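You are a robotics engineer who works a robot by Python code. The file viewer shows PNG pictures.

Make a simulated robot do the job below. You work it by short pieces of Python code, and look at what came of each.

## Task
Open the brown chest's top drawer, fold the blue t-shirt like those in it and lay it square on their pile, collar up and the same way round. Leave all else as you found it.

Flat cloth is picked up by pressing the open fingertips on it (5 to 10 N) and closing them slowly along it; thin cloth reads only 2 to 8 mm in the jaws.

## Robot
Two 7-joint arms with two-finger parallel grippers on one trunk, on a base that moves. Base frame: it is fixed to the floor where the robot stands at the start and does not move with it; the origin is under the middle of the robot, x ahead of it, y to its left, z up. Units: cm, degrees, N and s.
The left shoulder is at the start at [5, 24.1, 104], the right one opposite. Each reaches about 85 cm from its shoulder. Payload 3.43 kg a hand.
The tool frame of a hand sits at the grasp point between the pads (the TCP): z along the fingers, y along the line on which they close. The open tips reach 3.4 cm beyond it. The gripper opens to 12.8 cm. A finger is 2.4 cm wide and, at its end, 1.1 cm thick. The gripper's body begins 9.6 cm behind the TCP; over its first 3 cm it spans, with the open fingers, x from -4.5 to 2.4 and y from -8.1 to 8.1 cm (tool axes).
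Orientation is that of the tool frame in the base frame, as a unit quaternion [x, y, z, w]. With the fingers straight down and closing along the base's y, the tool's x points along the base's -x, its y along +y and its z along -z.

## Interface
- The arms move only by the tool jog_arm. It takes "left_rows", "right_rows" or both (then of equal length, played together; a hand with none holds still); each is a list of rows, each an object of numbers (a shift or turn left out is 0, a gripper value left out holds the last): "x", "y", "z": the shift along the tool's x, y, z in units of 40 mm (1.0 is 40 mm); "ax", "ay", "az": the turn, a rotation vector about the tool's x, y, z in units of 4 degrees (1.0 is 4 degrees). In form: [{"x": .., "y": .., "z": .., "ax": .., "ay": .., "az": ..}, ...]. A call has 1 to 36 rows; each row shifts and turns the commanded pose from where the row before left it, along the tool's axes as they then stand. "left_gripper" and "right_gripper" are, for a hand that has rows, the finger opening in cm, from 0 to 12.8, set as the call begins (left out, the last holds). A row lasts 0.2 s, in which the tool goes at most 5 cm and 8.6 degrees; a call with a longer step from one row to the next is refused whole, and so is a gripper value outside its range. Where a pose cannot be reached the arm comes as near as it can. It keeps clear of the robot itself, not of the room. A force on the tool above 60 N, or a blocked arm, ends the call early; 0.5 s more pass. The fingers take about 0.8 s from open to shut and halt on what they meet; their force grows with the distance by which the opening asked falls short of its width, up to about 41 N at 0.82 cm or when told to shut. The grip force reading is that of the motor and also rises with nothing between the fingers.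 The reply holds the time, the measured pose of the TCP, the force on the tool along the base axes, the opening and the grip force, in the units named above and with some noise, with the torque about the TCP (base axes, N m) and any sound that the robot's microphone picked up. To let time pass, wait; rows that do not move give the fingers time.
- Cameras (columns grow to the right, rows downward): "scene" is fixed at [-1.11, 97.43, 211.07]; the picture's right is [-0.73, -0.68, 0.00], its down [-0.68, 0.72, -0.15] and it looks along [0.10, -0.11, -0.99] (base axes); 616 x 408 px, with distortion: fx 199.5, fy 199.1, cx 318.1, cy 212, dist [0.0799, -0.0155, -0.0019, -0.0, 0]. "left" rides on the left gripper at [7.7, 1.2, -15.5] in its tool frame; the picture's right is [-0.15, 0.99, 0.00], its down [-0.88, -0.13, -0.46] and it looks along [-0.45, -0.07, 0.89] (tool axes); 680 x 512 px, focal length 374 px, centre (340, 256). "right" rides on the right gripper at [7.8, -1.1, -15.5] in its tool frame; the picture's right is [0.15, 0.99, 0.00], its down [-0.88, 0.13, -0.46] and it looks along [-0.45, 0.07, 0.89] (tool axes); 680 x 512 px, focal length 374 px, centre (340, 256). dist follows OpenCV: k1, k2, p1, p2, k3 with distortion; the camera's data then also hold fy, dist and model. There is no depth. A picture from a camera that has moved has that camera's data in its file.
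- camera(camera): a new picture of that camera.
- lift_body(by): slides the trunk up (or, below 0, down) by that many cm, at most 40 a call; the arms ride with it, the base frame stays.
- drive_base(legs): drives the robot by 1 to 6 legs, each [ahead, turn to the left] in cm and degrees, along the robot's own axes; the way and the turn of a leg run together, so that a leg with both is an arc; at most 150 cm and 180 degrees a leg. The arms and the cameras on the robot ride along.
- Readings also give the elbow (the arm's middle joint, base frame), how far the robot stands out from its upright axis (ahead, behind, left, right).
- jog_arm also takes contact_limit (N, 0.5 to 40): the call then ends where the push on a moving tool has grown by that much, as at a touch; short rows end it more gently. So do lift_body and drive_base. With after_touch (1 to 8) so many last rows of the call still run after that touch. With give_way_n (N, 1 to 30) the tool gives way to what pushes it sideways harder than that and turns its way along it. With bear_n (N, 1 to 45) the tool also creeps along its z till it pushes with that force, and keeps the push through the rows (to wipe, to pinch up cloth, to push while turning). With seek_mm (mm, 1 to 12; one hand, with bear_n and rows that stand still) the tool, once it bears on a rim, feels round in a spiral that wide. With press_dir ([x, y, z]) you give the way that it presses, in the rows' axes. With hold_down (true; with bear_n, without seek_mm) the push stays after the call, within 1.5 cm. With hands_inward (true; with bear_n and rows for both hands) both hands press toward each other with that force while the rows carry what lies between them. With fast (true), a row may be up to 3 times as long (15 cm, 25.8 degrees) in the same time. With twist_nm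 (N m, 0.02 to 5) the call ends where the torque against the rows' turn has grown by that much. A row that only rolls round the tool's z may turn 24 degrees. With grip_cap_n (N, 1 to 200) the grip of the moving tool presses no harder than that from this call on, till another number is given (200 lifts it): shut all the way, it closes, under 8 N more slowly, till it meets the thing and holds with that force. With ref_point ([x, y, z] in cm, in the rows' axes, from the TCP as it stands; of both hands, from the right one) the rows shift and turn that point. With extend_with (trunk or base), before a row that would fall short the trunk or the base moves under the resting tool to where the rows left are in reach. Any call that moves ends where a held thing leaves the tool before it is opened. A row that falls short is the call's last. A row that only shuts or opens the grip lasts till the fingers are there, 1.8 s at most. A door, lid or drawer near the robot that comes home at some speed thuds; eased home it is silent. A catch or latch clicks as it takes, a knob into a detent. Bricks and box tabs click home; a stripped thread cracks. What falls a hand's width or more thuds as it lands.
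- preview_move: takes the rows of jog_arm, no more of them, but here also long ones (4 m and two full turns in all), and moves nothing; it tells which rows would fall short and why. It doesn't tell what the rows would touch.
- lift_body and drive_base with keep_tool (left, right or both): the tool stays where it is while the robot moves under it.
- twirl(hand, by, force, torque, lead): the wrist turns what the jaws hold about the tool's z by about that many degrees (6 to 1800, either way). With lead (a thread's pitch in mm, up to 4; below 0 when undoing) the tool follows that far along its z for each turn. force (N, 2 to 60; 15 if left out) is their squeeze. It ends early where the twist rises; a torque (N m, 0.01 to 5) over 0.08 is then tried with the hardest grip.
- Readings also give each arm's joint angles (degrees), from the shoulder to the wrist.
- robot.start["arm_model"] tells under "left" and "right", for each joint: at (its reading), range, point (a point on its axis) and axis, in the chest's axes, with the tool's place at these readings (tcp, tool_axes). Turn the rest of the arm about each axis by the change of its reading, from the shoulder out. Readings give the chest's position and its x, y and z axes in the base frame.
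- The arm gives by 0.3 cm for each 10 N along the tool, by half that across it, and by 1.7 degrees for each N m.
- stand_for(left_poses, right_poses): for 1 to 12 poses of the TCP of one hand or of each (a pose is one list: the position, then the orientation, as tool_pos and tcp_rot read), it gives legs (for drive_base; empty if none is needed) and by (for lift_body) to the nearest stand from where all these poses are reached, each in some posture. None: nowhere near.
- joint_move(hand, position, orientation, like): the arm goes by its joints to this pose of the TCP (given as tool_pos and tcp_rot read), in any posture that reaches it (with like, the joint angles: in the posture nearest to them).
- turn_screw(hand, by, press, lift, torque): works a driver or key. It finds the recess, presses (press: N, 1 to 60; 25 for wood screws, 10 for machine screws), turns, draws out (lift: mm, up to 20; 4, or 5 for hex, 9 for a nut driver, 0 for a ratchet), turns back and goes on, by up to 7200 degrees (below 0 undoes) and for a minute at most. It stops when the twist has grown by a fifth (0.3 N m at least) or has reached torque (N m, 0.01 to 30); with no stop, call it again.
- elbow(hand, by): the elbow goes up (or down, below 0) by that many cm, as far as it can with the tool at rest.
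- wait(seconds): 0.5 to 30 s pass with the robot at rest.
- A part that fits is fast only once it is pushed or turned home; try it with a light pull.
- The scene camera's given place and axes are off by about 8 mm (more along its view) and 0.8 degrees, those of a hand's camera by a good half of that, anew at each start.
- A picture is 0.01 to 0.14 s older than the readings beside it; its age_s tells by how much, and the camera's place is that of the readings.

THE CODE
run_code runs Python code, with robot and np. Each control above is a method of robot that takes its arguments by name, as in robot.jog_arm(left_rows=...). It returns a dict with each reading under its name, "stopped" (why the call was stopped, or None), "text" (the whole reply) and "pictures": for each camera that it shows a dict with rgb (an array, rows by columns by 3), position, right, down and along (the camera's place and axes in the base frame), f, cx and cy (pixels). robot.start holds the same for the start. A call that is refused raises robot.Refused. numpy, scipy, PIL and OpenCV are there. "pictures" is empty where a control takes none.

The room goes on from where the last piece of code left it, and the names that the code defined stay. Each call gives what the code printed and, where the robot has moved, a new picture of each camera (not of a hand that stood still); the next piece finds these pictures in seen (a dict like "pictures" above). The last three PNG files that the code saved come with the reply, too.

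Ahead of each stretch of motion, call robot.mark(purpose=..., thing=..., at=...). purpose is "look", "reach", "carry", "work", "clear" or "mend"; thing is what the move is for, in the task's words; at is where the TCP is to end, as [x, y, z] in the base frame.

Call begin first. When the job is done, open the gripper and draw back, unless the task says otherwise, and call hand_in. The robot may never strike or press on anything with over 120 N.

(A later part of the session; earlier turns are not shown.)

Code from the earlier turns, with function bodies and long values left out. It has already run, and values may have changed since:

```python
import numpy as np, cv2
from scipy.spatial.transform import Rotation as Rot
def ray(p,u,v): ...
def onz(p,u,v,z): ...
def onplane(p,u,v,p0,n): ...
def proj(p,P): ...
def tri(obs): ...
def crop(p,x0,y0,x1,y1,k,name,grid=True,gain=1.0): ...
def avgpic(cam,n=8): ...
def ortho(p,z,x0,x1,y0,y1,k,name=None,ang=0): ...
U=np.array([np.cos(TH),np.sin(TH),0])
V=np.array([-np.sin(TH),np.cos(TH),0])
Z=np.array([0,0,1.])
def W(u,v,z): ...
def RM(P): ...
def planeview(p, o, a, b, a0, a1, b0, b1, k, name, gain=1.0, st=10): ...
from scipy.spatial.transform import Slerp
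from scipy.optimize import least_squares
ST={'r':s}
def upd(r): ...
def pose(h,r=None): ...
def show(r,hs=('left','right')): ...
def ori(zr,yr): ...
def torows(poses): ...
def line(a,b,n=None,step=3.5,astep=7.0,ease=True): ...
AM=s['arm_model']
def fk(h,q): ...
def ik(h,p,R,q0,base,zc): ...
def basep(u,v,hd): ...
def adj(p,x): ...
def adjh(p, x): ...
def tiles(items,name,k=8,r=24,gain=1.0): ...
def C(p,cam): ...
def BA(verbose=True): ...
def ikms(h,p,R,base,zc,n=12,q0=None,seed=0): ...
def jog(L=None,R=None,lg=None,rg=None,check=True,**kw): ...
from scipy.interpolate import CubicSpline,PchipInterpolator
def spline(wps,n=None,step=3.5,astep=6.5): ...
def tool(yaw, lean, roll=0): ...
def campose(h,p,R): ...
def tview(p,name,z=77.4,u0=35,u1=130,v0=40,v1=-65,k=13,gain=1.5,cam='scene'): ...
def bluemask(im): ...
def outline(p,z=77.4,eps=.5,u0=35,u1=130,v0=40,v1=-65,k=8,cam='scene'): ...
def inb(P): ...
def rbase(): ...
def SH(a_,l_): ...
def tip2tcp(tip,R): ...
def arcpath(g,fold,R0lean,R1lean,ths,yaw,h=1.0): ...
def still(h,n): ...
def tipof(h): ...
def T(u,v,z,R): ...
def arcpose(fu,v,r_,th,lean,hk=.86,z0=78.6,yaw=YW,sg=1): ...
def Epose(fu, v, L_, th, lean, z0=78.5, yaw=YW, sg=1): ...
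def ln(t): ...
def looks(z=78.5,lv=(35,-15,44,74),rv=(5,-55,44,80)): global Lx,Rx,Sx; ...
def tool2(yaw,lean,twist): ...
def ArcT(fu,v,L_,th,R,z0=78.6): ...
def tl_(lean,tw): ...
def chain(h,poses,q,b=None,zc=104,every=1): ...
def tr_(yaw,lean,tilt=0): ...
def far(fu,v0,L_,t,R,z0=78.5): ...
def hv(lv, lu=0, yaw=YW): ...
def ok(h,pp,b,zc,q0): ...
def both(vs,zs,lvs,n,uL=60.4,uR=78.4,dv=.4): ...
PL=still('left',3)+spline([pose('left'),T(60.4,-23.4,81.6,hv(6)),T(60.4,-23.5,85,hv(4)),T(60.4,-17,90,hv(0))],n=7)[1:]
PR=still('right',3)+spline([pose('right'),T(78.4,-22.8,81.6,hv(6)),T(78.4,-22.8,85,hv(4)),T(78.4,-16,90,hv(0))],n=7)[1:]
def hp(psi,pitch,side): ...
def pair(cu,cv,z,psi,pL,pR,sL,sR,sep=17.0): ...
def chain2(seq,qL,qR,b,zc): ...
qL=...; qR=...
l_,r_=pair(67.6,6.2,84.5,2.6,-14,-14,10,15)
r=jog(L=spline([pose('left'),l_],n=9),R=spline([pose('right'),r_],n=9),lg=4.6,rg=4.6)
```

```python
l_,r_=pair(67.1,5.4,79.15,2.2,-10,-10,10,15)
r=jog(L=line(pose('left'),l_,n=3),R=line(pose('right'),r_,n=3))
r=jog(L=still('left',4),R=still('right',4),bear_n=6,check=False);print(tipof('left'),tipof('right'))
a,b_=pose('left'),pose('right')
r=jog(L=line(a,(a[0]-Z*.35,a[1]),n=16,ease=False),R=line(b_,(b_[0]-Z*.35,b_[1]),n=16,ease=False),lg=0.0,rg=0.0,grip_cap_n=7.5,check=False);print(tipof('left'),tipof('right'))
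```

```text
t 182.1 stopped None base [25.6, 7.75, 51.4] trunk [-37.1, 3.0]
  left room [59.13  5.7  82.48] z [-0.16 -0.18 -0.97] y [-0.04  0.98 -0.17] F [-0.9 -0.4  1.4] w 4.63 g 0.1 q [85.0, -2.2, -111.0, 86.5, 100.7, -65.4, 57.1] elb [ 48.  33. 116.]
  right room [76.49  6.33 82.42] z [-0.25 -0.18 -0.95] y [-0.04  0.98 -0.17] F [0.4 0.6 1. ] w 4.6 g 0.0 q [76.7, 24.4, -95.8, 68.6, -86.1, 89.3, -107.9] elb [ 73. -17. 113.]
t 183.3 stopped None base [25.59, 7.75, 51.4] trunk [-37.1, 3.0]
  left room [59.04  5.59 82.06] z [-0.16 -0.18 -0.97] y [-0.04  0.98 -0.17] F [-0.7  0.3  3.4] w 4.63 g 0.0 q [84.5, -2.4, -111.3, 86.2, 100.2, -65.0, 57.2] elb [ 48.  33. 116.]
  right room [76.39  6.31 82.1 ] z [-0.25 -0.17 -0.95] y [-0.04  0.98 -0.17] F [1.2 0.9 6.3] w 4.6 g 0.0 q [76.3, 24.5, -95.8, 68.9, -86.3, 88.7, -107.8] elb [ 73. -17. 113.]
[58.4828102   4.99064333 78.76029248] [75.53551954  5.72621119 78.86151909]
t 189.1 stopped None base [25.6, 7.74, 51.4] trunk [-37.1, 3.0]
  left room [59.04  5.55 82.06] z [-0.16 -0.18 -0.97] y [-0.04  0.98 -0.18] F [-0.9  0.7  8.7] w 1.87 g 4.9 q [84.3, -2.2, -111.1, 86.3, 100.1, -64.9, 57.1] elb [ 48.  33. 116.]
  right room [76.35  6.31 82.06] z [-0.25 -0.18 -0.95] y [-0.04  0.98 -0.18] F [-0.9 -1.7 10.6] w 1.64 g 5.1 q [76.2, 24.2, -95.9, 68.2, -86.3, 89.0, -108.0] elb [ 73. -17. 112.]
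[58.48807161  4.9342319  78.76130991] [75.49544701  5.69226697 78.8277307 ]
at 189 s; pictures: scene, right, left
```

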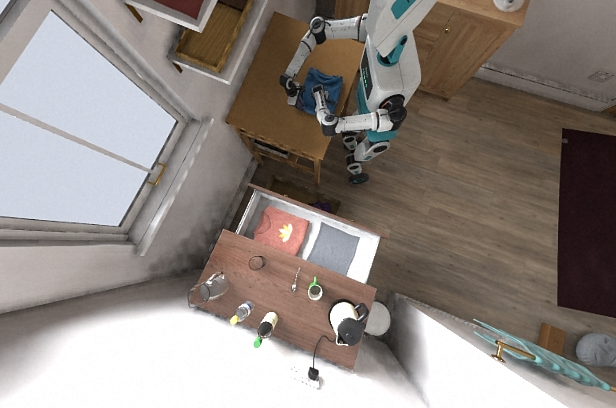

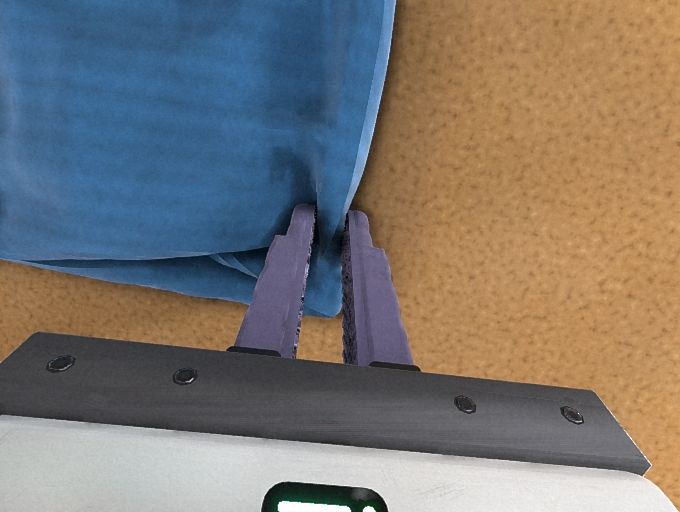

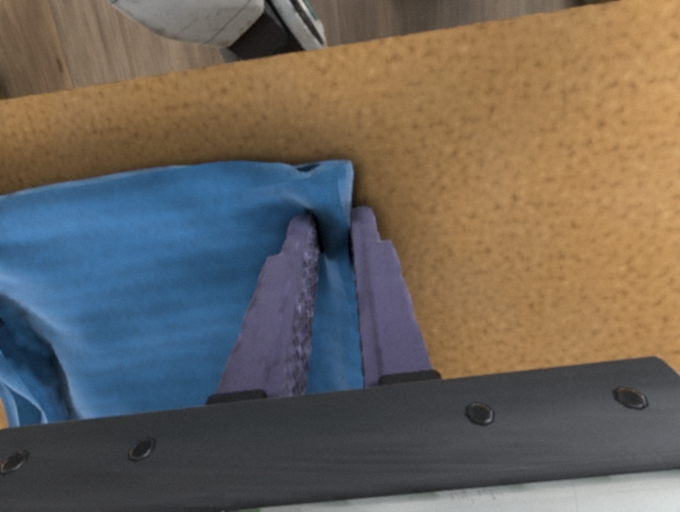

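```python
r=jog(L=still('left',6),R=still('right',6),lg=0.0,rg=0.0,grip_cap_n=30,check=False);print(tipof('left'),tipof('right'))
```

```text
t 190.9 stopped None base [25.6, 7.74, 51.4] trunk [-37.1, 3.0]
  left room [59.09  5.53 82.26] z [-0.16 -0.18 -0.97] y [-0.04  0.98 -0.17] F [-0.5  2.7 13.8] w 0.88 g 22.2 q [84.5, -2.3, -111.0, 86.4, 100.0, -65.1, 57.4] elb [ 48.  33. 116.]
  right room [76.41  6.14 82.17] z [-0.25 -0.18 -0.95] y [-0.04  0.98 -0.17] F [ 0.3 -2.5 17.3] w 0.62 g 29.0 q [76.3, 24.4, -95.8, 68.3, -86.3, 89.1, -108.1] elb [ 73. -17. 113.]
[58.55275092  4.9224142  78.95785089] [75.55894236  5.53473019 78.93598161]
at 191 s; pictures: scene, right, left
```

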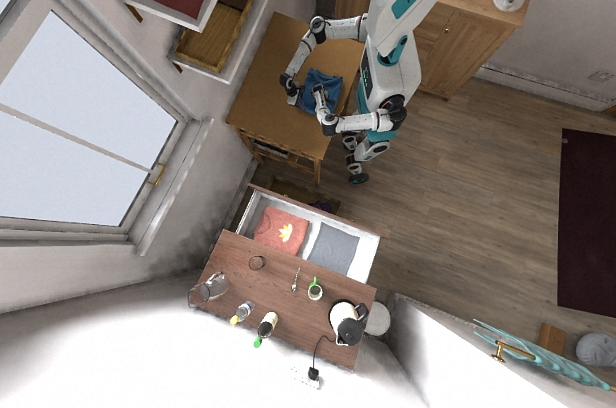

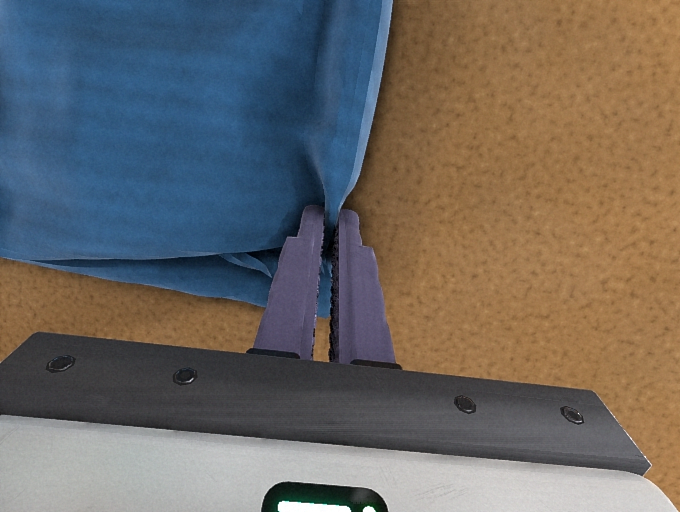

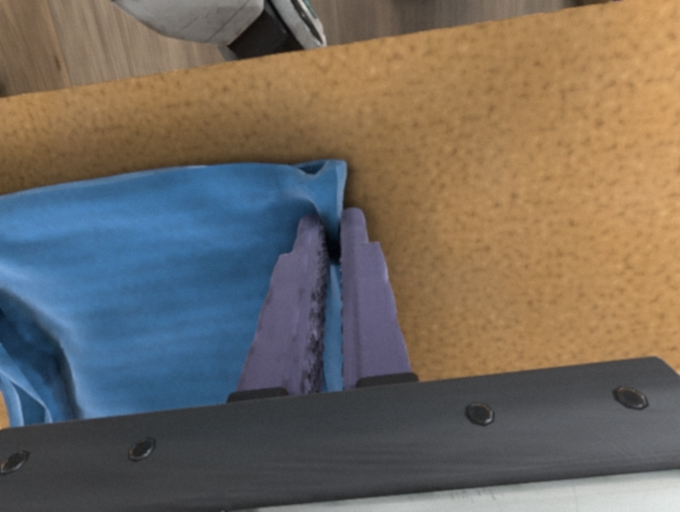

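```python
def path2(seq,n=None,step=3.0):
    Ls=[pose('left')]+[pair(*a_)[0] for a_ in seq];Rs=[pose('right')]+[pair(*a_)[1] for a_ in seq]
    # common timing for both hands
    d=[]
    for i in range(len(seq)):
        d.append(max([max(np.linalg.norm(X[i+1][0]-X[i][0])/step,np.degrees((X[i][1].inv()*X[i+1][1]).magnitude())/6) for X in (Ls,Rs)]+[1e-3]))
    t=np.r_[0,np.cumsum(d)]
    if n is None: n=int(np.ceil(t[-1]*1.05))+1
    w=np.ones(n);w[0]=w[-1]=.5;k=np.r_[0,np.cumsum(w)/w.sum()]*t[-1];k[-1]=t[-1];out=[]
    for X in (Ls,Rs):
        tips=np.array([p+R.apply([0,0,3.4]) for p,R in X]);f=PchipInterpolator(t,tips);sl=Slerp(t,Rot.concatenate([R for p,R in X]))
        out.append([tip2tcp(f(x),sl(x)) for x in k])
    return out
robot.mark(purpose='carry',thing='folded blue t-shirt',at=W(45,92,74).round(1).tolist())
PL,PR=path2([(67.1,5.6,84,2.2,-12,-12,10,15),(67,11,96,2.2,-10,-10,10,15),(66.8,19,110,2.2,4,4,10,15)],step=2.6)
r=jog(L=PL,R=PR,lg=0.0,rg=0.0,grip_cap_n=38)
Sx=avgpic('scene',8);crop(Sx,250,50,370,160,10,'a.png',gain=1.6)
```

```text
t 194.5 stopped None base [25.6, 7.74, 51.4] trunk [-37.1, 3.0]
  left room [ 59.    18.54 112.77] z [-0.19  0.06 -0.98] y [-0.03  1.    0.07] F [-2.4  0.7 -2.9] w 0.7 g 41.2 q [116.2, 10.9, -93.0, 87.7, 121.2, -102.8, 50.8] elb [ 42.  38. 133.]
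  right room [ 76.14  19.08 112.49] z [-0.26  0.06 -0.96] y [-0.04  1.    0.07] F [ 1.3 -1.  -1.8] w 0.6 g 28.2 q [101.7, 8.7, -79.6, 48.8, -72.8, 107.9, -107.4] elb [ 71.  -9. 127.]
at 195 s; pictures: scene, right, left, a.png
```

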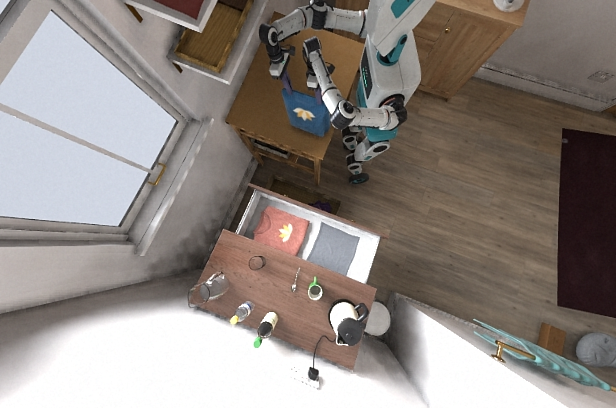

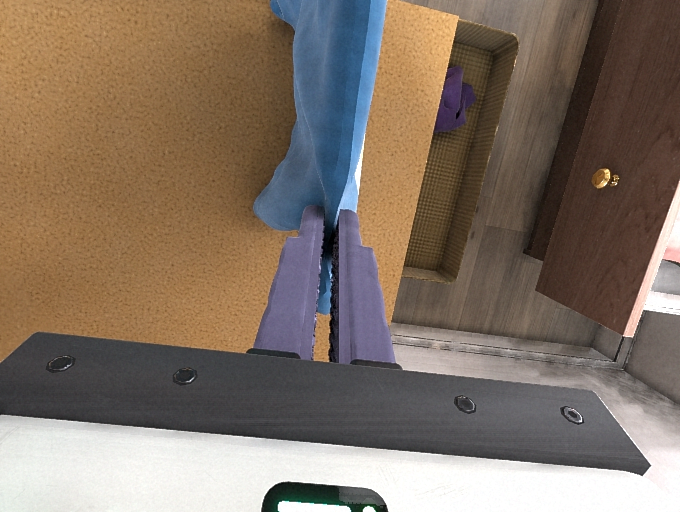

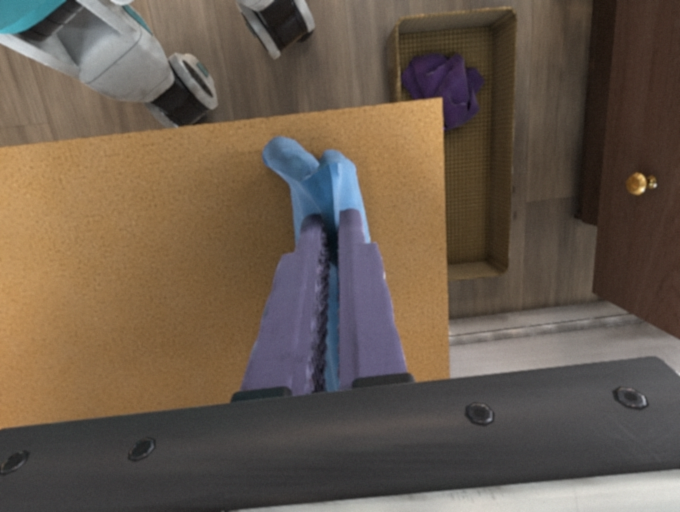

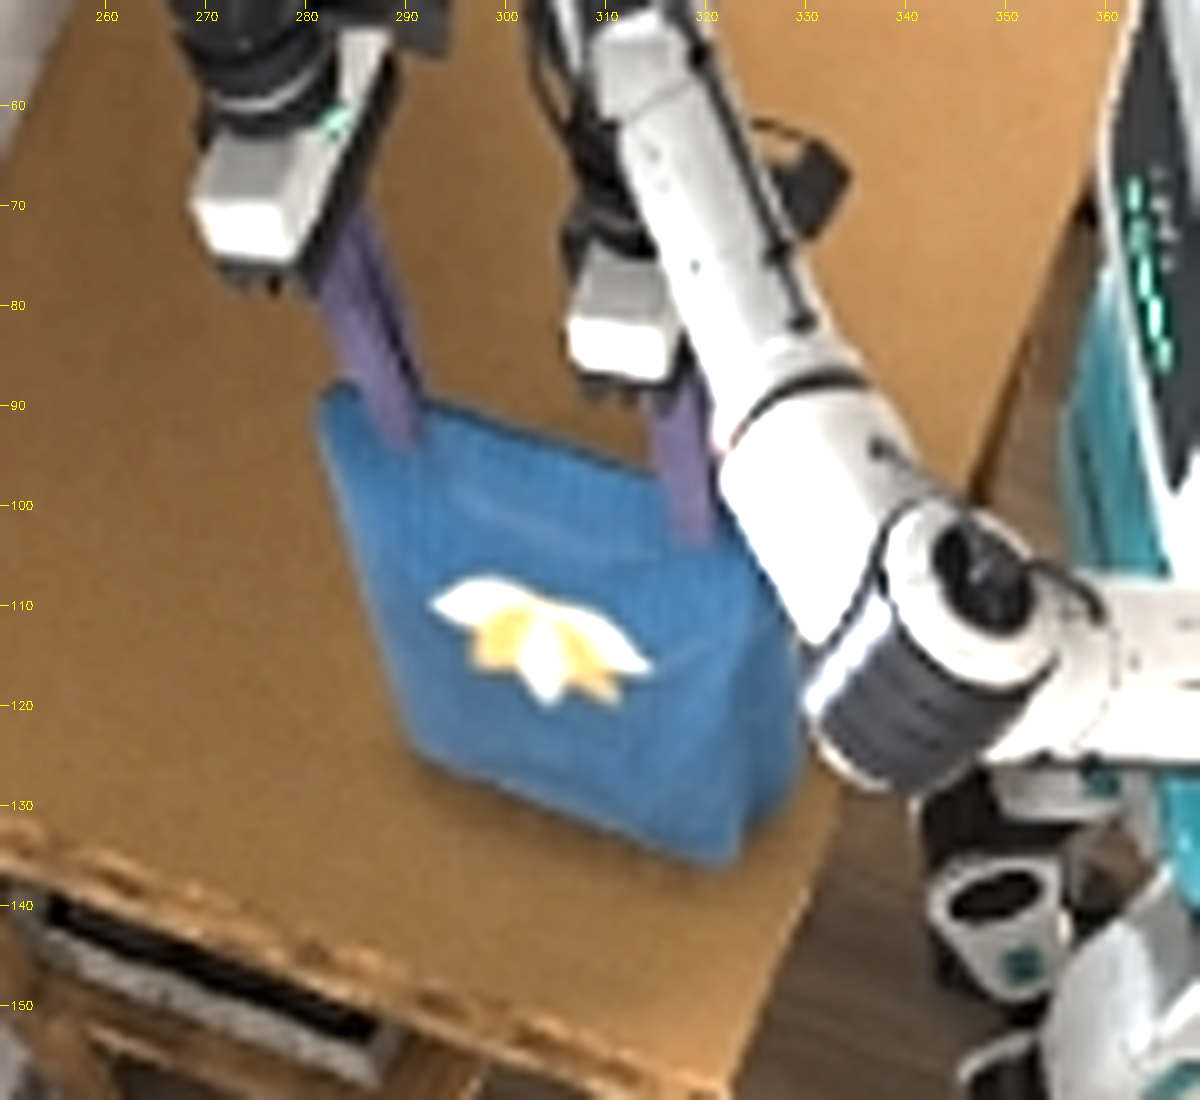

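```python
from PIL import Image
for c in ['scene','left','right']:
    p=robot.camera(camera=c)['pictures'][c]
    Image.fromarray(p['rgb']).save(f'now_{c}.png')
```

```text
at 196 s; pictures: now_scene.png, now_left.png, now_right.png
```

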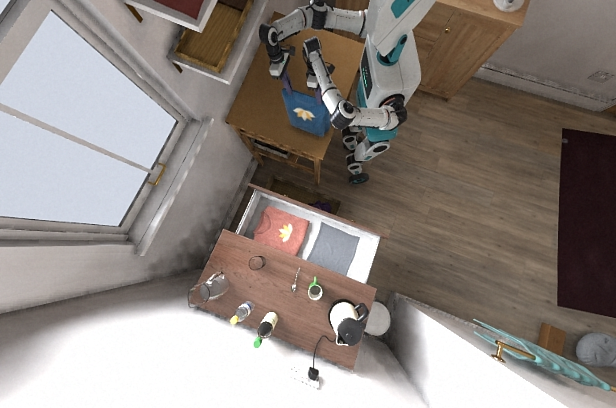

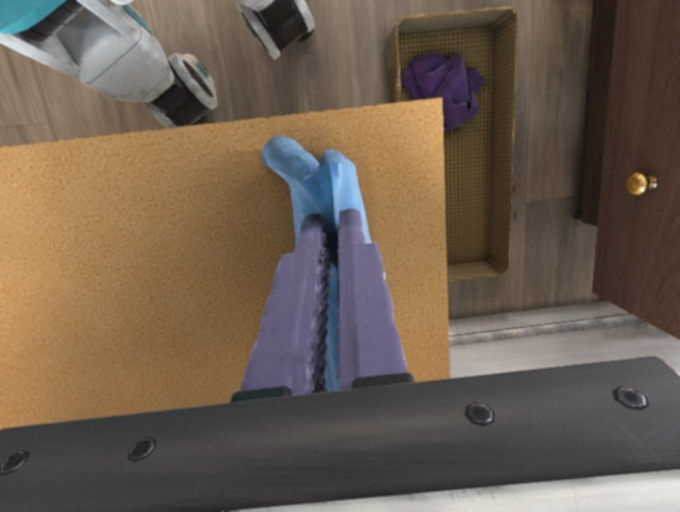

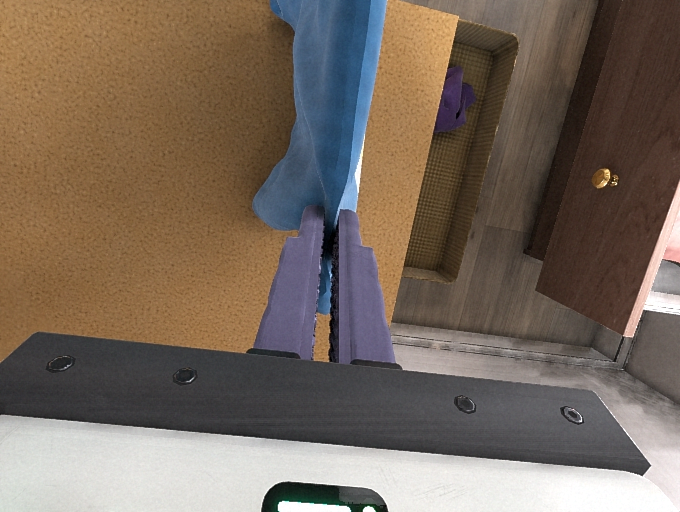

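```python
print(AM['left']['range'],AM['right']['range'])
print(ST['r']['text'])
S=avgpic('scene');crop(S,230,10,420,290,4,'a.png',gain=1.4)
planeview(C(S,'scene'),W(0,0,67),U,V,20,100,60,120,12,'b.png',gain=1.2,st=5)
```

```text
[[-66.0, 170.0], [-23.0, 147.0], [-147.0, 147.0], [2.0, 144.0], [-164.0, 164.0], [-115.0, 115.0], [-172.0, 172.0]] [[-66.0, 170.0], [-23.0, 147.0], [-147.0, 147.0], [2.0, 144.0], [-164.0, 164.0], [-115.0, 115.0], [-172.0, 172.0]]
time: 194.5
left_tool_pos: [47.76, 39.29, 112.77]
left_tcp_rot: [-0.209, 0.973, 0.014, -0.097]
left_wrist_force: [-2.5, -0.3, -2.9]
left_ft_torque: [0.08, -0.37, -0.16]
left_gripper_width: 0.7
left_finger_force: 41.2
left_joint angles: [116.2, 10.9, -93.0, 87.7, 121.2, -102.8, 50.8]
left_elbow: [24.6, 50.9, 133.4]
right_tool_pos: [63.45, 46.21, 112.49]
right_tcp_rot: [-0.211, 0.968, 0.008, -0.136]
right_wrist_force: [1.6, -0.4, -1.8]
right_ft_torque: [0.07, 0.08, -0.19]
right_gripper_width: 0.6
right_finger_force: 28.2
right_joint angles: [101.7, 8.7, -79.6, 48.8, -72.8, 107.9, -107.4]
right_elbow: [68.9, 18.4, 126.6]
left joints allow a turn about the tool's z of: [230.0, -150.0]
right joints allow a turn about the tool's z of: [290.0, -60.0]
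trunk travel left (down, up): [-37.1, 3.0]
robot x, y, heading: [25.6, 7.74, 51.4]
stands out: [64.0, 28.0, 34.0, 34.0]
chest position: [25.85, 7.9, 119.94]
chest axes: [[0.6282, 0.778, -0.0002], [-0.778, 0.6282, 0.0], [0.0001, 0.0001, 1.0]]
stops so far: 1
at 196 s; pictures: a.png, b.png
```

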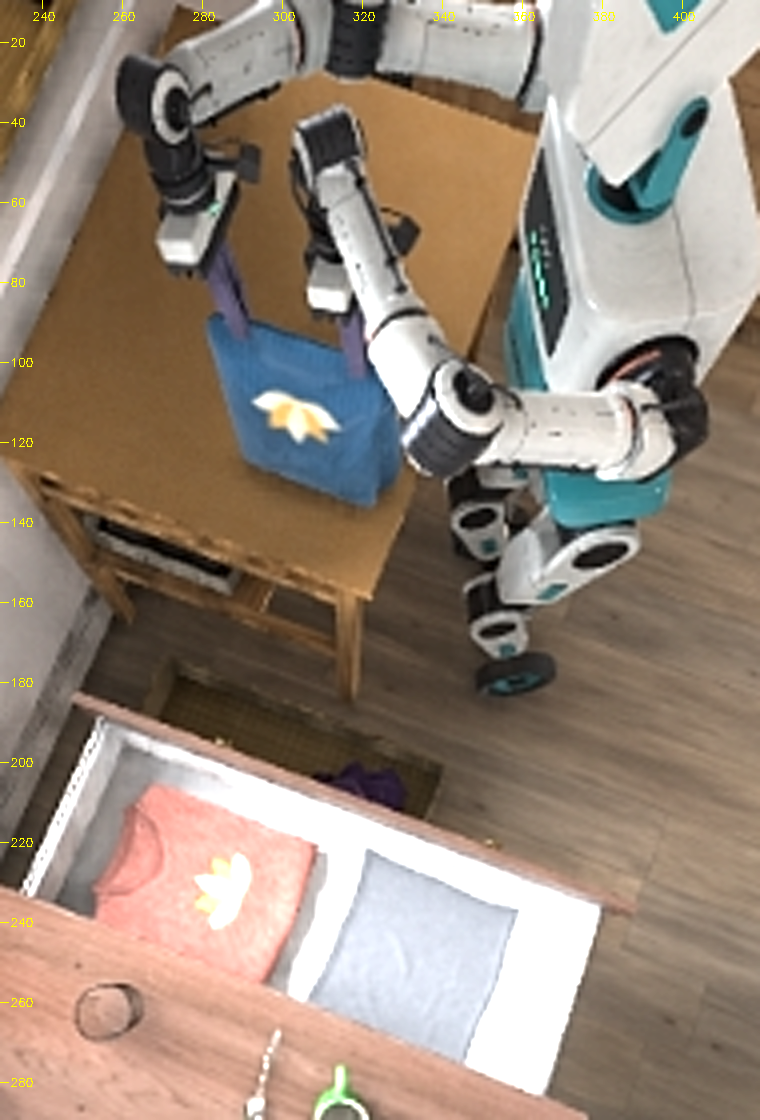

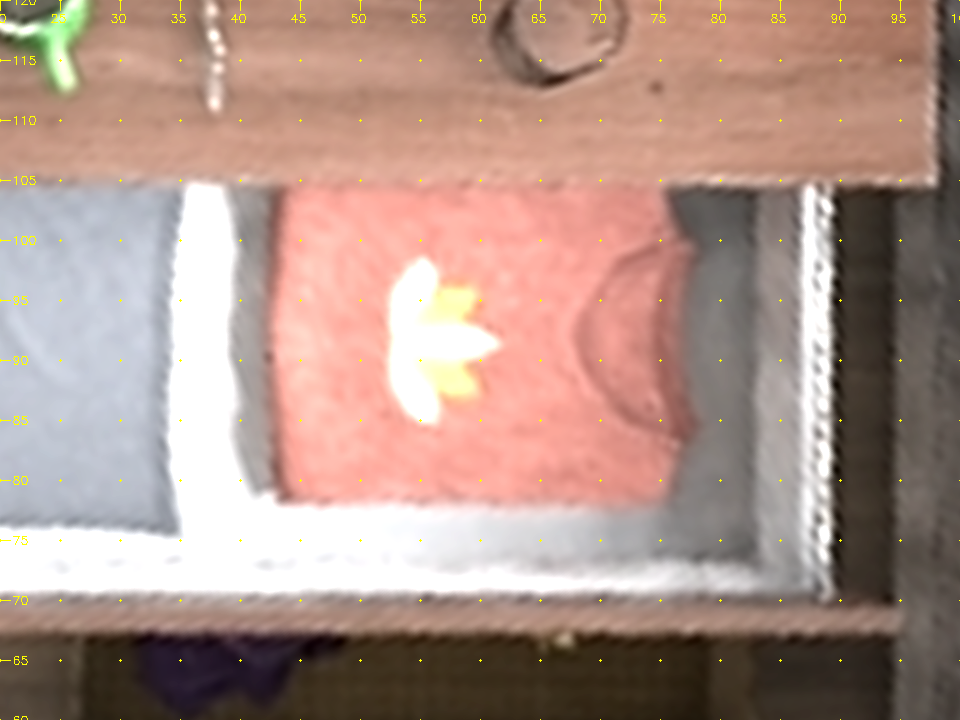

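```python
b=ST['r']['robot x, y, heading'];qL0=ST['r']['left_joint angles'];qR0=ST['r']['right_joint angles']
seq=[(66.8,19,110,2.2,4,4,10,15),(66.8,15,113,0,15,15,10,15),(67,15,118,-20,40,40,10,15),(68,20,119,-45,55,55,8,15),(72,22,119,-62,65,65,0,15)]
qL,qR=chain2(seq,qL0,qR0,b,120)
print('at the drawer')
for hd in (20,24,28):
  print('heading',hd)
  b2=basep(-6,50,hd)
  seq2=[(64,78,119,-80,70,70,10,25),(72,89,119,-90,75,75,16,35),(74,89,102,-90,75,75,16,35),(66,89,92,-90,65,65,14,28),(54,89,80,-90,40,40,12,22),(45,92,70.5,-90,22,22,12,15)]
  chain2(seq2,qL,qR,b2,110)
```

```text
(66.8, 19, 110, 2.2, 4, 4, 10, 15) L [117, 10, -93, 87, 121, -103, 51] 0.0 R [103, 8, -80, 47, -73, 109, -109] 0.0
(66.8, 15, 113, 0, 15, 15, 10, 15) L [123, -3, -93, 80, 122, -110, 54] 0.0 R [101, 26, -73, 70, -69, 103, -101] 0.0
(67, 15, 118, -20, 40, 40, 10, 15) L [137, -10, -98, 86, 114, -113, 39] 0.0 R [96, 53, -63, 105, -72, 77, -79] 0.0
(68, 20, 119, -45, 55, 55, 8, 15) L [140, 8, -101, 116, 89, -100, 28] 0.0 R [93, 54, -61, 130, -107, 72, -34] 0.0
(72, 22, 119, -62, 65, 65, 0, 15) L [136, 27, -110, 130, 58, -79, 18] 0.0 R [92, 45, -67, 137, -135, 87, -11] 0.0
at the drawer
heading 20
(64, 78, 119, -80, 70, 70, 10, 25) L [125, 17, -113, 72, 61, -52, -21] 0.0 R [97, 25, -69, 82, -134, 60, -36] 0.0
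(72, 89, 119, -90, 75, 75, 16, 35) L [107, 6, -99, 21, 79, -30, -70] 0.0 R [99, 0, -71, 41, -139, 40, -42] 0.0
(74, 89, 102, -90, 75, 75, 16, 35) L [91, 6, -103, 23, 53, -17, -43] 0.0 R [81, 2, -72, 43, -162, 29, -28] 0.0
(66, 89, 92, -90, 65, 65, 14, 28) L [88, 27, -101, 60, 34, -30, -28] 0.0 R [82, 4, -92, 61, -162, 48, 0] 0.0
(54, 89, 80, -90, 40, 40, 12, 22) L [89, 36, -106, 75, 58, -44, -47] 0.0 R [75, 1, -89, 68, -145, 63, 1] 0.0
(45, 92, 70.5, -90, 22, 22, 12, 15) L [84, 39, -109, 73, 70, -50, -61] 0.0 R [68, -14, -86, 48, -133, 66, -5] 0.0
heading 24
(64, 78, 119, -80, 70, 70, 10, 25) L [123, 12, -111, 66, 62, -50, -24] 0.0 R [97, 31, -68, 87, -135, 62, -35] 0.0
(72, 89, 119, -90, 75, 75, 16, 35) L [104, -5, -90, 8, 82, -27, -83] 1.1 R [98, 9, -71, 51, -142, 44, -38] 0.0
(74, 89, 102, -90, 75, 75, 16, 35) L [89, -5, -96, 7, 72, -13, -70] 1.1 R [84, 11, -81, 52, -162, 32, -16] 0.0
(66, 89, 92, -90, 65, 65, 14, 28) L [83, 19, -91, 52, 37, -30, -40] 0.0 R [83, 11, -94, 68, -162, 51, 4] 0.0
(54, 89, 80, -90, 40, 40, 12, 22) L [83, 30, -96, 70, 57, -47, -55] 0.0 R [77, 7, -91, 74, -144, 64, 6] 0.0
(45, 92, 70.5, -90, 22, 22, 12, 15) L [78, 33, -99, 67, 67, -55, -67] 0.0 R [70, -7, -88, 55, -132, 67, 1] 0.0
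heading 28
(64, 78, 119, -80, 70, 70, 10, 25) L [121, 5, -109, 60, 64, -48, -27] 0.0 R [97, 37, -67, 91, -135, 65, -34] 0.0
(72, 89, 119, -90, 75, 75, 16, 35) L [103, -9, -89, 8, 81, -25, -83] 2.6 R [97, 16, -71, 59, -144, 48, -35] 0.0
(74, 89, 102, -90, 75, 75, 16, 35) L [88, -9, -95, 8, 69, -12, -68] 2.8 R [89, 19, -92, 60, -162, 34, -5] 0.0
(66, 89, 92, -90, 65, 65, 14, 28) L [85, 11, -94, 43, 44, -25, -44] 0.0 R [85, 18, -97, 74, -162, 54, 8] 0.0
(54, 89, 80, -90, 40, 40, 12, 22) L [84, 23, -99, 63, 61, -44, -58] 0.0 R [79, 13, -94, 79, -143, 65, 10] 0.0
(45, 92, 70.5, -90, 22, 22, 12, 15) L [80, 25, -101, 61, 70, -53, -70] 0.0 R [71, -1, -91, 62, -130, 68, 6] 0.0
at 196 s; pictures: none, as the robot has not moved
```

```python
seq=[(66.8,15,113,0,15,15,10,15),(67,15,118,-20,40,40,10,15),(68,20,119,-45,55,55,8,15),(72,22,119,-62,65,65,0,15)]
PL,PR=path2(seq,step=1.6)
print(len(PL))
PL,PR=path2(seq,n=26)
robot.mark(purpose='carry',thing='blue t-shirt',at=((PL[-1][0]+PR[-1][0])/2).round(1).tolist())
r=jog(L=PL,R=PR)
S=avgpic('scene');crop(S,230,10,420,200,5,'a.png',gain=1.4)
```

```text
22
t 202.1 stopped None base [25.6, 7.74, 51.4] trunk [-37.1, 3.0]
  left room [ 65.22  27.95 120.43] z [ 0.8   0.43 -0.42] y [0.37 0.19 0.91] F [ 1.9  3.7 -0.3] w 0.65 g 40.9 q [143.0, 24.7, -115.7, 131.3, 59.9, -74.7, 22.6] elb [ 30.  40. 143.]
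  right room [ 73.76  12.25 120.41] z [ 0.65  0.64 -0.41] y [0.37 0.2  0.91] F [ 0.9 -1.3  2.1] w 0.6 g 28.2 q [100.8, 46.6, -76.1, 137.5, -132.9, 82.9, -6.3] elb [ 73. -29. 125.]
at 203 s; pictures: scene, right, left, a.png
```

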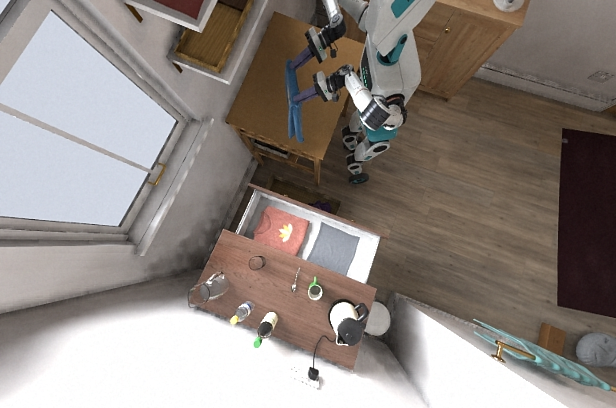

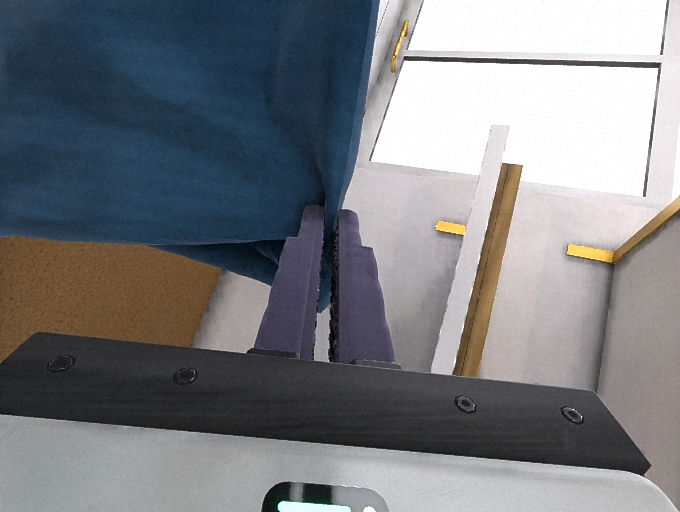

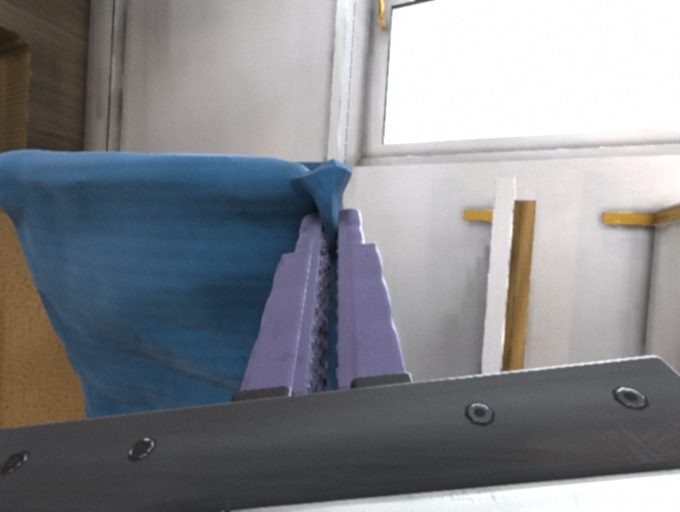

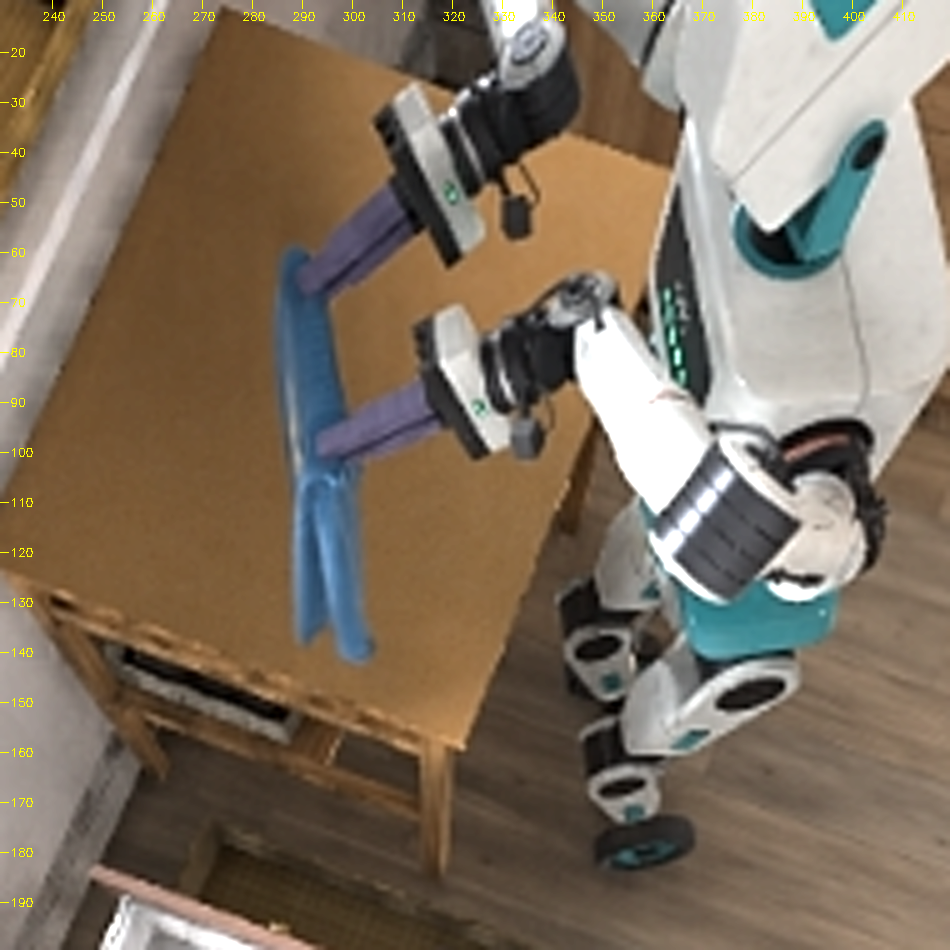

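```python
Sc=C(S,'scene');Lp=avgpic('left',3);Rp=avgpic('right',3);Lc=C(Lp,'left');Rc=C(Rp,'right')
tl,tr=tipof('left'),tipof('right');mid=(tl+tr)/2;d=(tl-tr);d[2]=0;d/=np.linalg.norm(d);fw=np.array([d[1],-d[0],0])
print(tl,tr,fw)
def rel(P): P=RM(P);return np.array([(P-mid)@fw,(P-mid)@d,P[2]]).round(1)
for z in (85,87,89,91):
    print(z,'front',rel(onz(Sc,291,137.5,z)),'hem',rel(onz(Sc,301,141,z)))
X,e=tri([(Sc,301,141),(Lc,0,185)]);print(rel(X),e)
for z in (114,116,118): print(z,'top corner',rel(onz(Sc,294,105,z)),rel(onz(Sc,288,60,z)))
crop(S,275,50,320,150,10,'a.png',gain=1.6)
crop(Lp,0,100,380,430,2,'b.png',gain=1.6);crop(Rp,0,0,400,340,2,'c.png',gain=2.2)
```

```text
[ 67.94757906  29.40915315 119.01419935] [ 75.96916385  14.42934447 119.01878983] [0.88156111 0.47206993 0.        ]
85 front [ 5.9  8.1 85. ] hem [-0.4 11.3 85. ]
87 front [ 5.8  9.2 87. ] hem [-0.4 12.4 87. ]
89 front [ 5.7 10.3 89. ] hem [-0.4 13.4 89. ]
91 front [ 5.5 11.5 91. ] hem [-0.5 14.5 91. ]
[-0.  11.7 86.7] [0.57, 0.57]
114 top corner [  0.6   7.  114. ] [  0.7 -18.1 114. ]
116 top corner [  0.6   8.4 116. ] [  0.7 -16.1 116. ]
118 top corner [  0.5   9.9 118. ] [  0.6 -14.1 118. ]
at 204 s; pictures: a.png, b.png, c.png
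```

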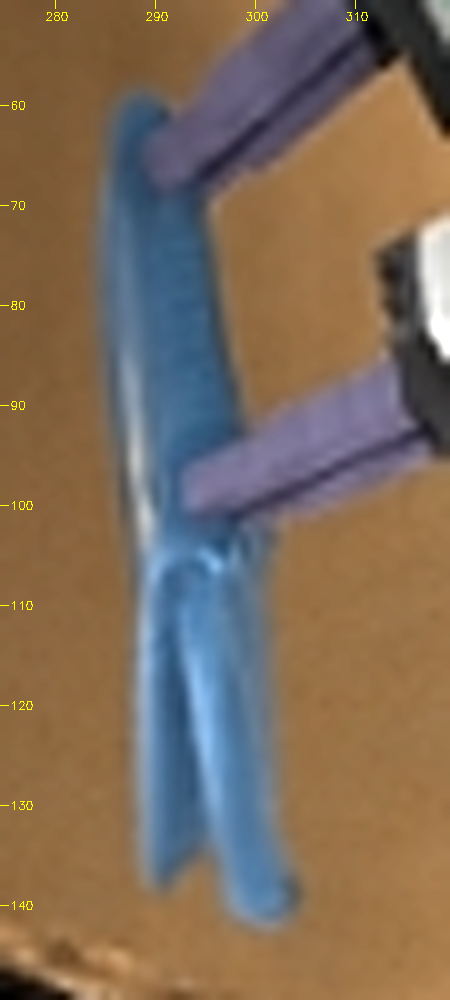

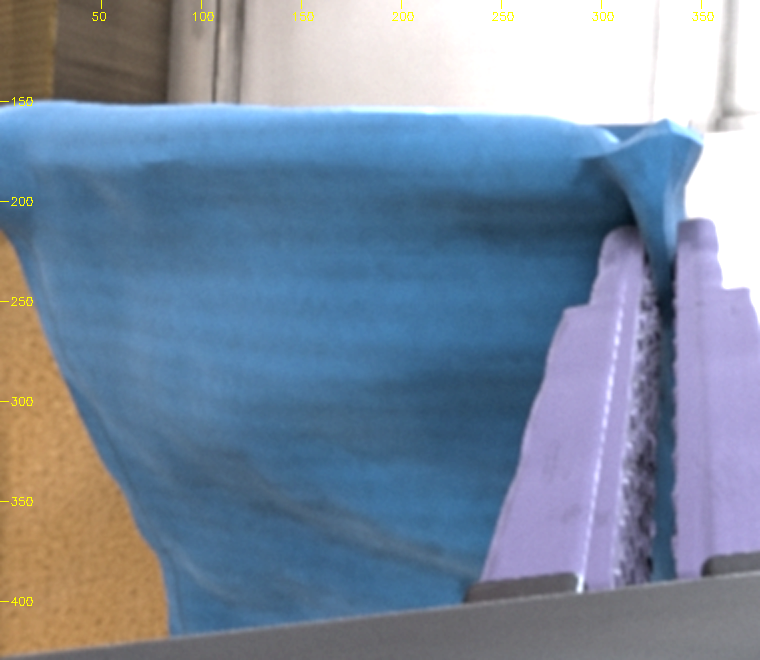

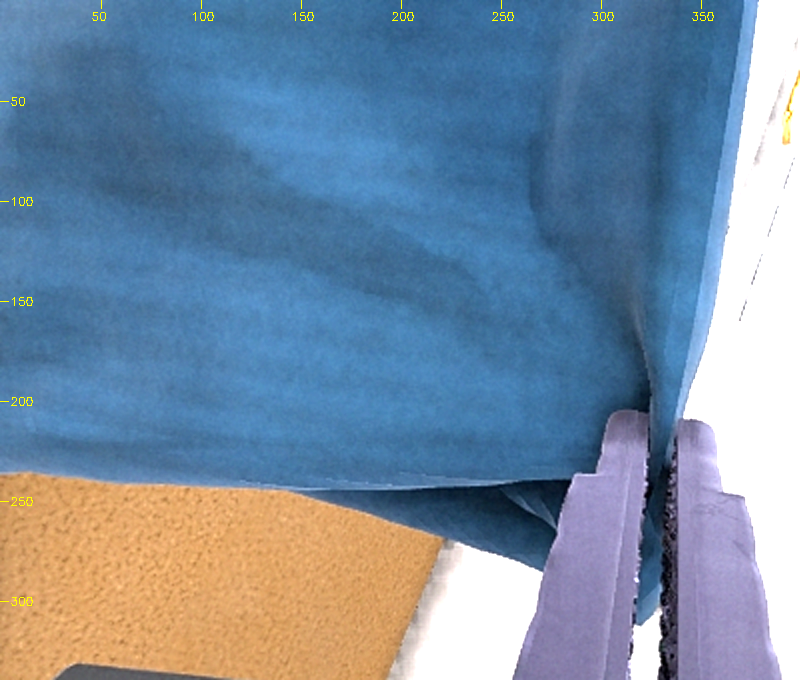

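```python
crop(S,330,0,440,195,5,'a.png',gain=1.4)
b=ST['r']['robot x, y, heading'];Rb=Rot.from_euler('z',b[2],degrees=True)
def inb(P): return Rb.inv().apply(np.array(P)-[b[0],b[1],0]).round(1)
for nm,px in (('teal front bottom',(368,139)),('teal back bottom',(396,137)),('teal front top',(366,122)),('teal back top',(397,121)),('wheel',(358,178)),('knee',(358,160))):
    print(nm,[inb(onz(Sc,*px,z)).tolist() for z in (10,40,60,70,80,90,100)])
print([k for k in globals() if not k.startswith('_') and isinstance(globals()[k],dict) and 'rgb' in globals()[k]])
print(ST['r']['stands out'])
```

```text
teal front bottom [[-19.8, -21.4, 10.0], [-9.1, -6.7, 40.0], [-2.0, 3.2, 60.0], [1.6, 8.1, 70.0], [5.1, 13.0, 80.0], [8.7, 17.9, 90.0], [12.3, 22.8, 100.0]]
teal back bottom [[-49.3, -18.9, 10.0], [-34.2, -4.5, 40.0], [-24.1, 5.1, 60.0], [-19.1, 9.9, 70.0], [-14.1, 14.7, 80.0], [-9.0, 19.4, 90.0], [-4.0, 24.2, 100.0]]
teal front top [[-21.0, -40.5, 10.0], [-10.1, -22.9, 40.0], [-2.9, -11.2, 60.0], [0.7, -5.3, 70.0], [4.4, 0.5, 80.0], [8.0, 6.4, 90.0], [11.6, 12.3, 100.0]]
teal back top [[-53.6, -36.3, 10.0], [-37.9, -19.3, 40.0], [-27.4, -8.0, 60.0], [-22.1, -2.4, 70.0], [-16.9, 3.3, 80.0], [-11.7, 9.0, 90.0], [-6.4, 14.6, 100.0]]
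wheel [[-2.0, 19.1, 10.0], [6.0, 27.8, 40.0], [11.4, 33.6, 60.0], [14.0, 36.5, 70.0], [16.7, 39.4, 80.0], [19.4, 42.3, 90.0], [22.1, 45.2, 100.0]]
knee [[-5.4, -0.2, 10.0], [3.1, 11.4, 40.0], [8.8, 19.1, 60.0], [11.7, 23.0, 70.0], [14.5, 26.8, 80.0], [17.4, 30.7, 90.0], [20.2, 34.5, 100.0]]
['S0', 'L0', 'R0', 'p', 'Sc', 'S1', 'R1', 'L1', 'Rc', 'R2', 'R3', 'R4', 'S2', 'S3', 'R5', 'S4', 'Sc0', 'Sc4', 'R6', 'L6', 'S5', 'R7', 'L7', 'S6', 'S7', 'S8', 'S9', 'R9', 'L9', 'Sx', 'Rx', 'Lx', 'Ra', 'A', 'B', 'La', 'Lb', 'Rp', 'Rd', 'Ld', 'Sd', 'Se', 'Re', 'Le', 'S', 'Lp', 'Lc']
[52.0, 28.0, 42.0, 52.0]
at 204 s; pictures: a.png
```

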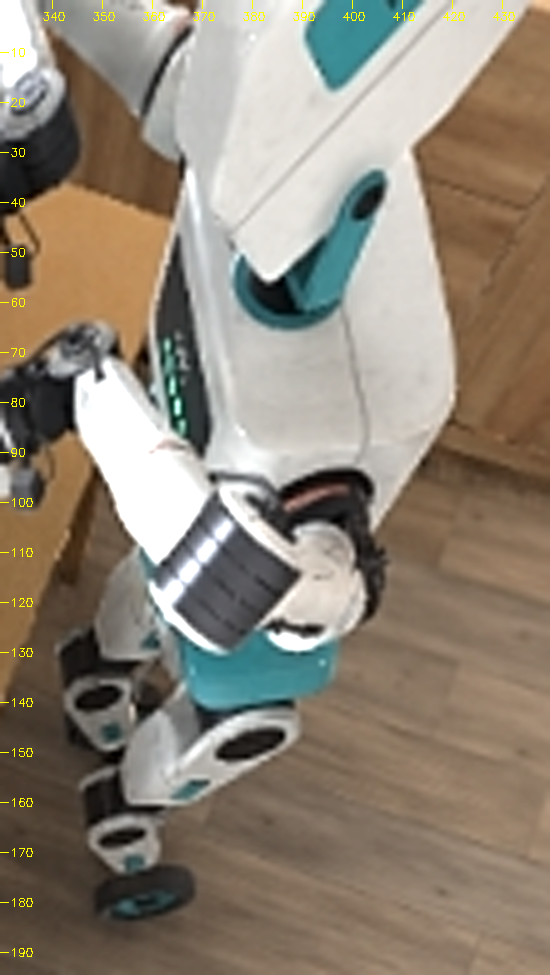

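```python
def simdrive(legs,b0):
    out=[np.array(b0,float)]
    for d_,t_ in legs:
        n=max(2,int(max(abs(d_)/2,abs(t_)/4)))
        for i in range(n):
            u,v,h=out[-1];hm=np.radians(h+t_/n/2);out.append(np.array([u+d_/n*np.cos(hm),v+d_/n*np.sin(hm),h+t_/n]))
    return np.array(out)
def dbask(P):
    du=np.maximum(np.maximum(23.2-P[:,0],P[:,0]-101),0);dv=np.maximum(np.maximum(43.3-P[:,1],P[:,1]-77),0);return np.hypot(du,dv)
b0=rbase();print(b0)
for t1 in (-85,-90,-95,-100):
    o=least_squares(lambda x:simdrive([(x[0],t1),(x[1],0)],b0)[-1][:2]-[-12.5,44.4],[-20,-45]);legs=[(o.x[0],t1),(o.x[1],0),(0,19-(b0[2]+t1))]
    P=simdrive(legs,b0);print(t1,np.round(legs,1).tolist(),dbask(P).min().round(1))
for px in ((448,97),(415,90),(520,40),(512,5)):
    print(px,[RM(onz(Sc,*px,z)).round(0).tolist() for z in (0,80,100)])
im=planeview(Sc,W(0,0,0),U,V,-130,110,-130,130,3.5,'a.png',gain=1.3,st=20)
```

```text
[26.63536171 -2.41352576 29.4       ]
-85 [[-9.5, -85.0], [-54.4, 0.0], [0.0, 74.6]] 28.9
-90 [[-17.5, -90.0], [-48.9, 0.0], [0.0, 79.6]] 30.6
-95 [[-24.9, -95.0], [-43.9, 0.0], [0.0, 84.6]] 32.1
-100 [[-31.8, -100.0], [-39.2, 0.0], [0.0, 89.6]] 33.3
(448, 97) [[-48.0, -113.0, 0.0], [-17.0, -36.0, 80.0], [-9.0, -17.0, 100.0]]
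(415, 90) [[-11.0, -110.0, 0.0], [6.0, -34.0, 80.0], [10.0, -15.0, 100.0]]
(520, 40) [[-102.0, -205.0, 0.0], [-50.0, -93.0, 80.0], [-38.0, -65.0, 100.0]]
(512, 5) [[-82.0, -245.0, 0.0], [-38.0, -118.0, 80.0], [-27.0, -86.0, 100.0]]
at 204 s; pictures: a.png
```

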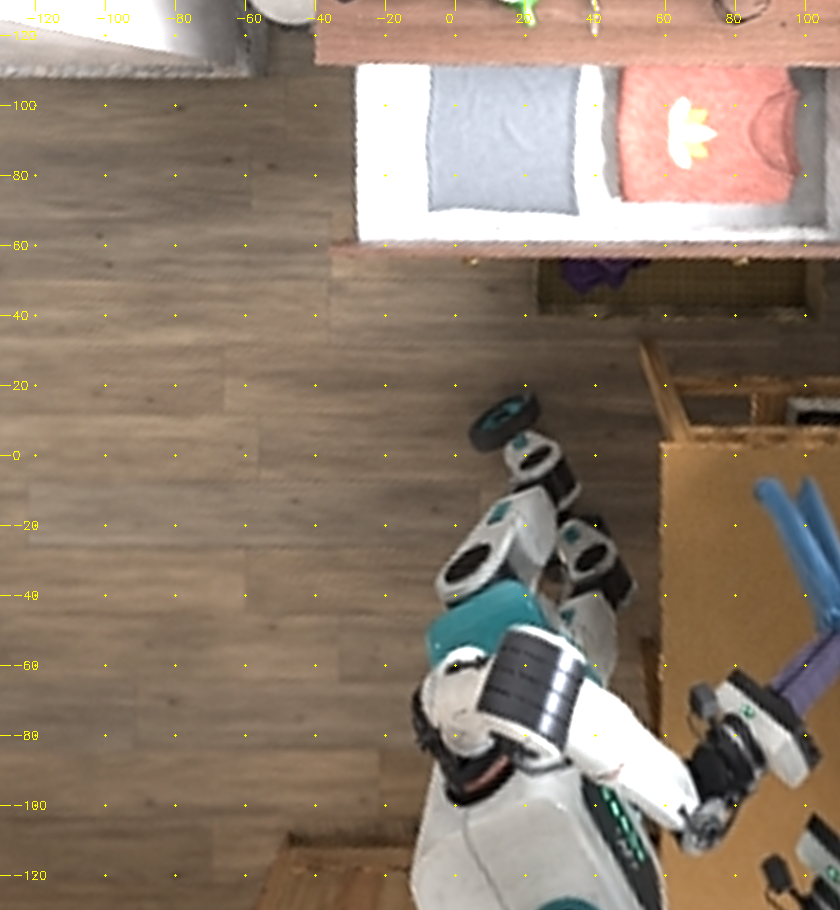

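```python
robot.mark(purpose='carry',thing='blue t-shirt',at=W(36,61,119).round(1).tolist())
r=upd(robot.drive_base(legs=[[-24.9,-95],[-43.9,0],[0,84.6]]));show(r);print(rbase())
import time
sw=[]
for i in range(14):
    q_=robot.camera(camera='left');sw.append((q_.get('time'),q_['pictures']['left']))
print([t for t,p in sw])
S=avgpic('scene');crop(S,280,90,460,300,4,'a.png',gain=1.3)
```

```text
t 214.1 stopped None base [-26.34, 38.88, 37.0] trunk [-37.1, 3.0]
  left room [ 34.57  65.93 120.45] z [ 0.88  0.22 -0.42] y [0.41 0.1  0.91] F [2.1 1.4 0.1] w 0.62 g 41.1 q [143.5, 24.6, -115.9, 131.1, 60.6, -74.3, 22.5] elb [  3.  86. 143.]
  right room [ 39.11  48.66 120.4 ] z [ 0.78  0.47 -0.41] y [0.41 0.1  0.91] F [-0.2 -1.1  3. ] w 0.57 g 26.9 q [100.6, 46.8, -75.8, 137.4, -132.7, 82.3, -6.7] elb [ 28.   9. 125.]
[-9.85731838 45.91604594 15.        ]
[None, None, None, None, None, None, None, None, None, None, None, None, None, None]
at 215 s; pictures: scene, right, left, a.png
```

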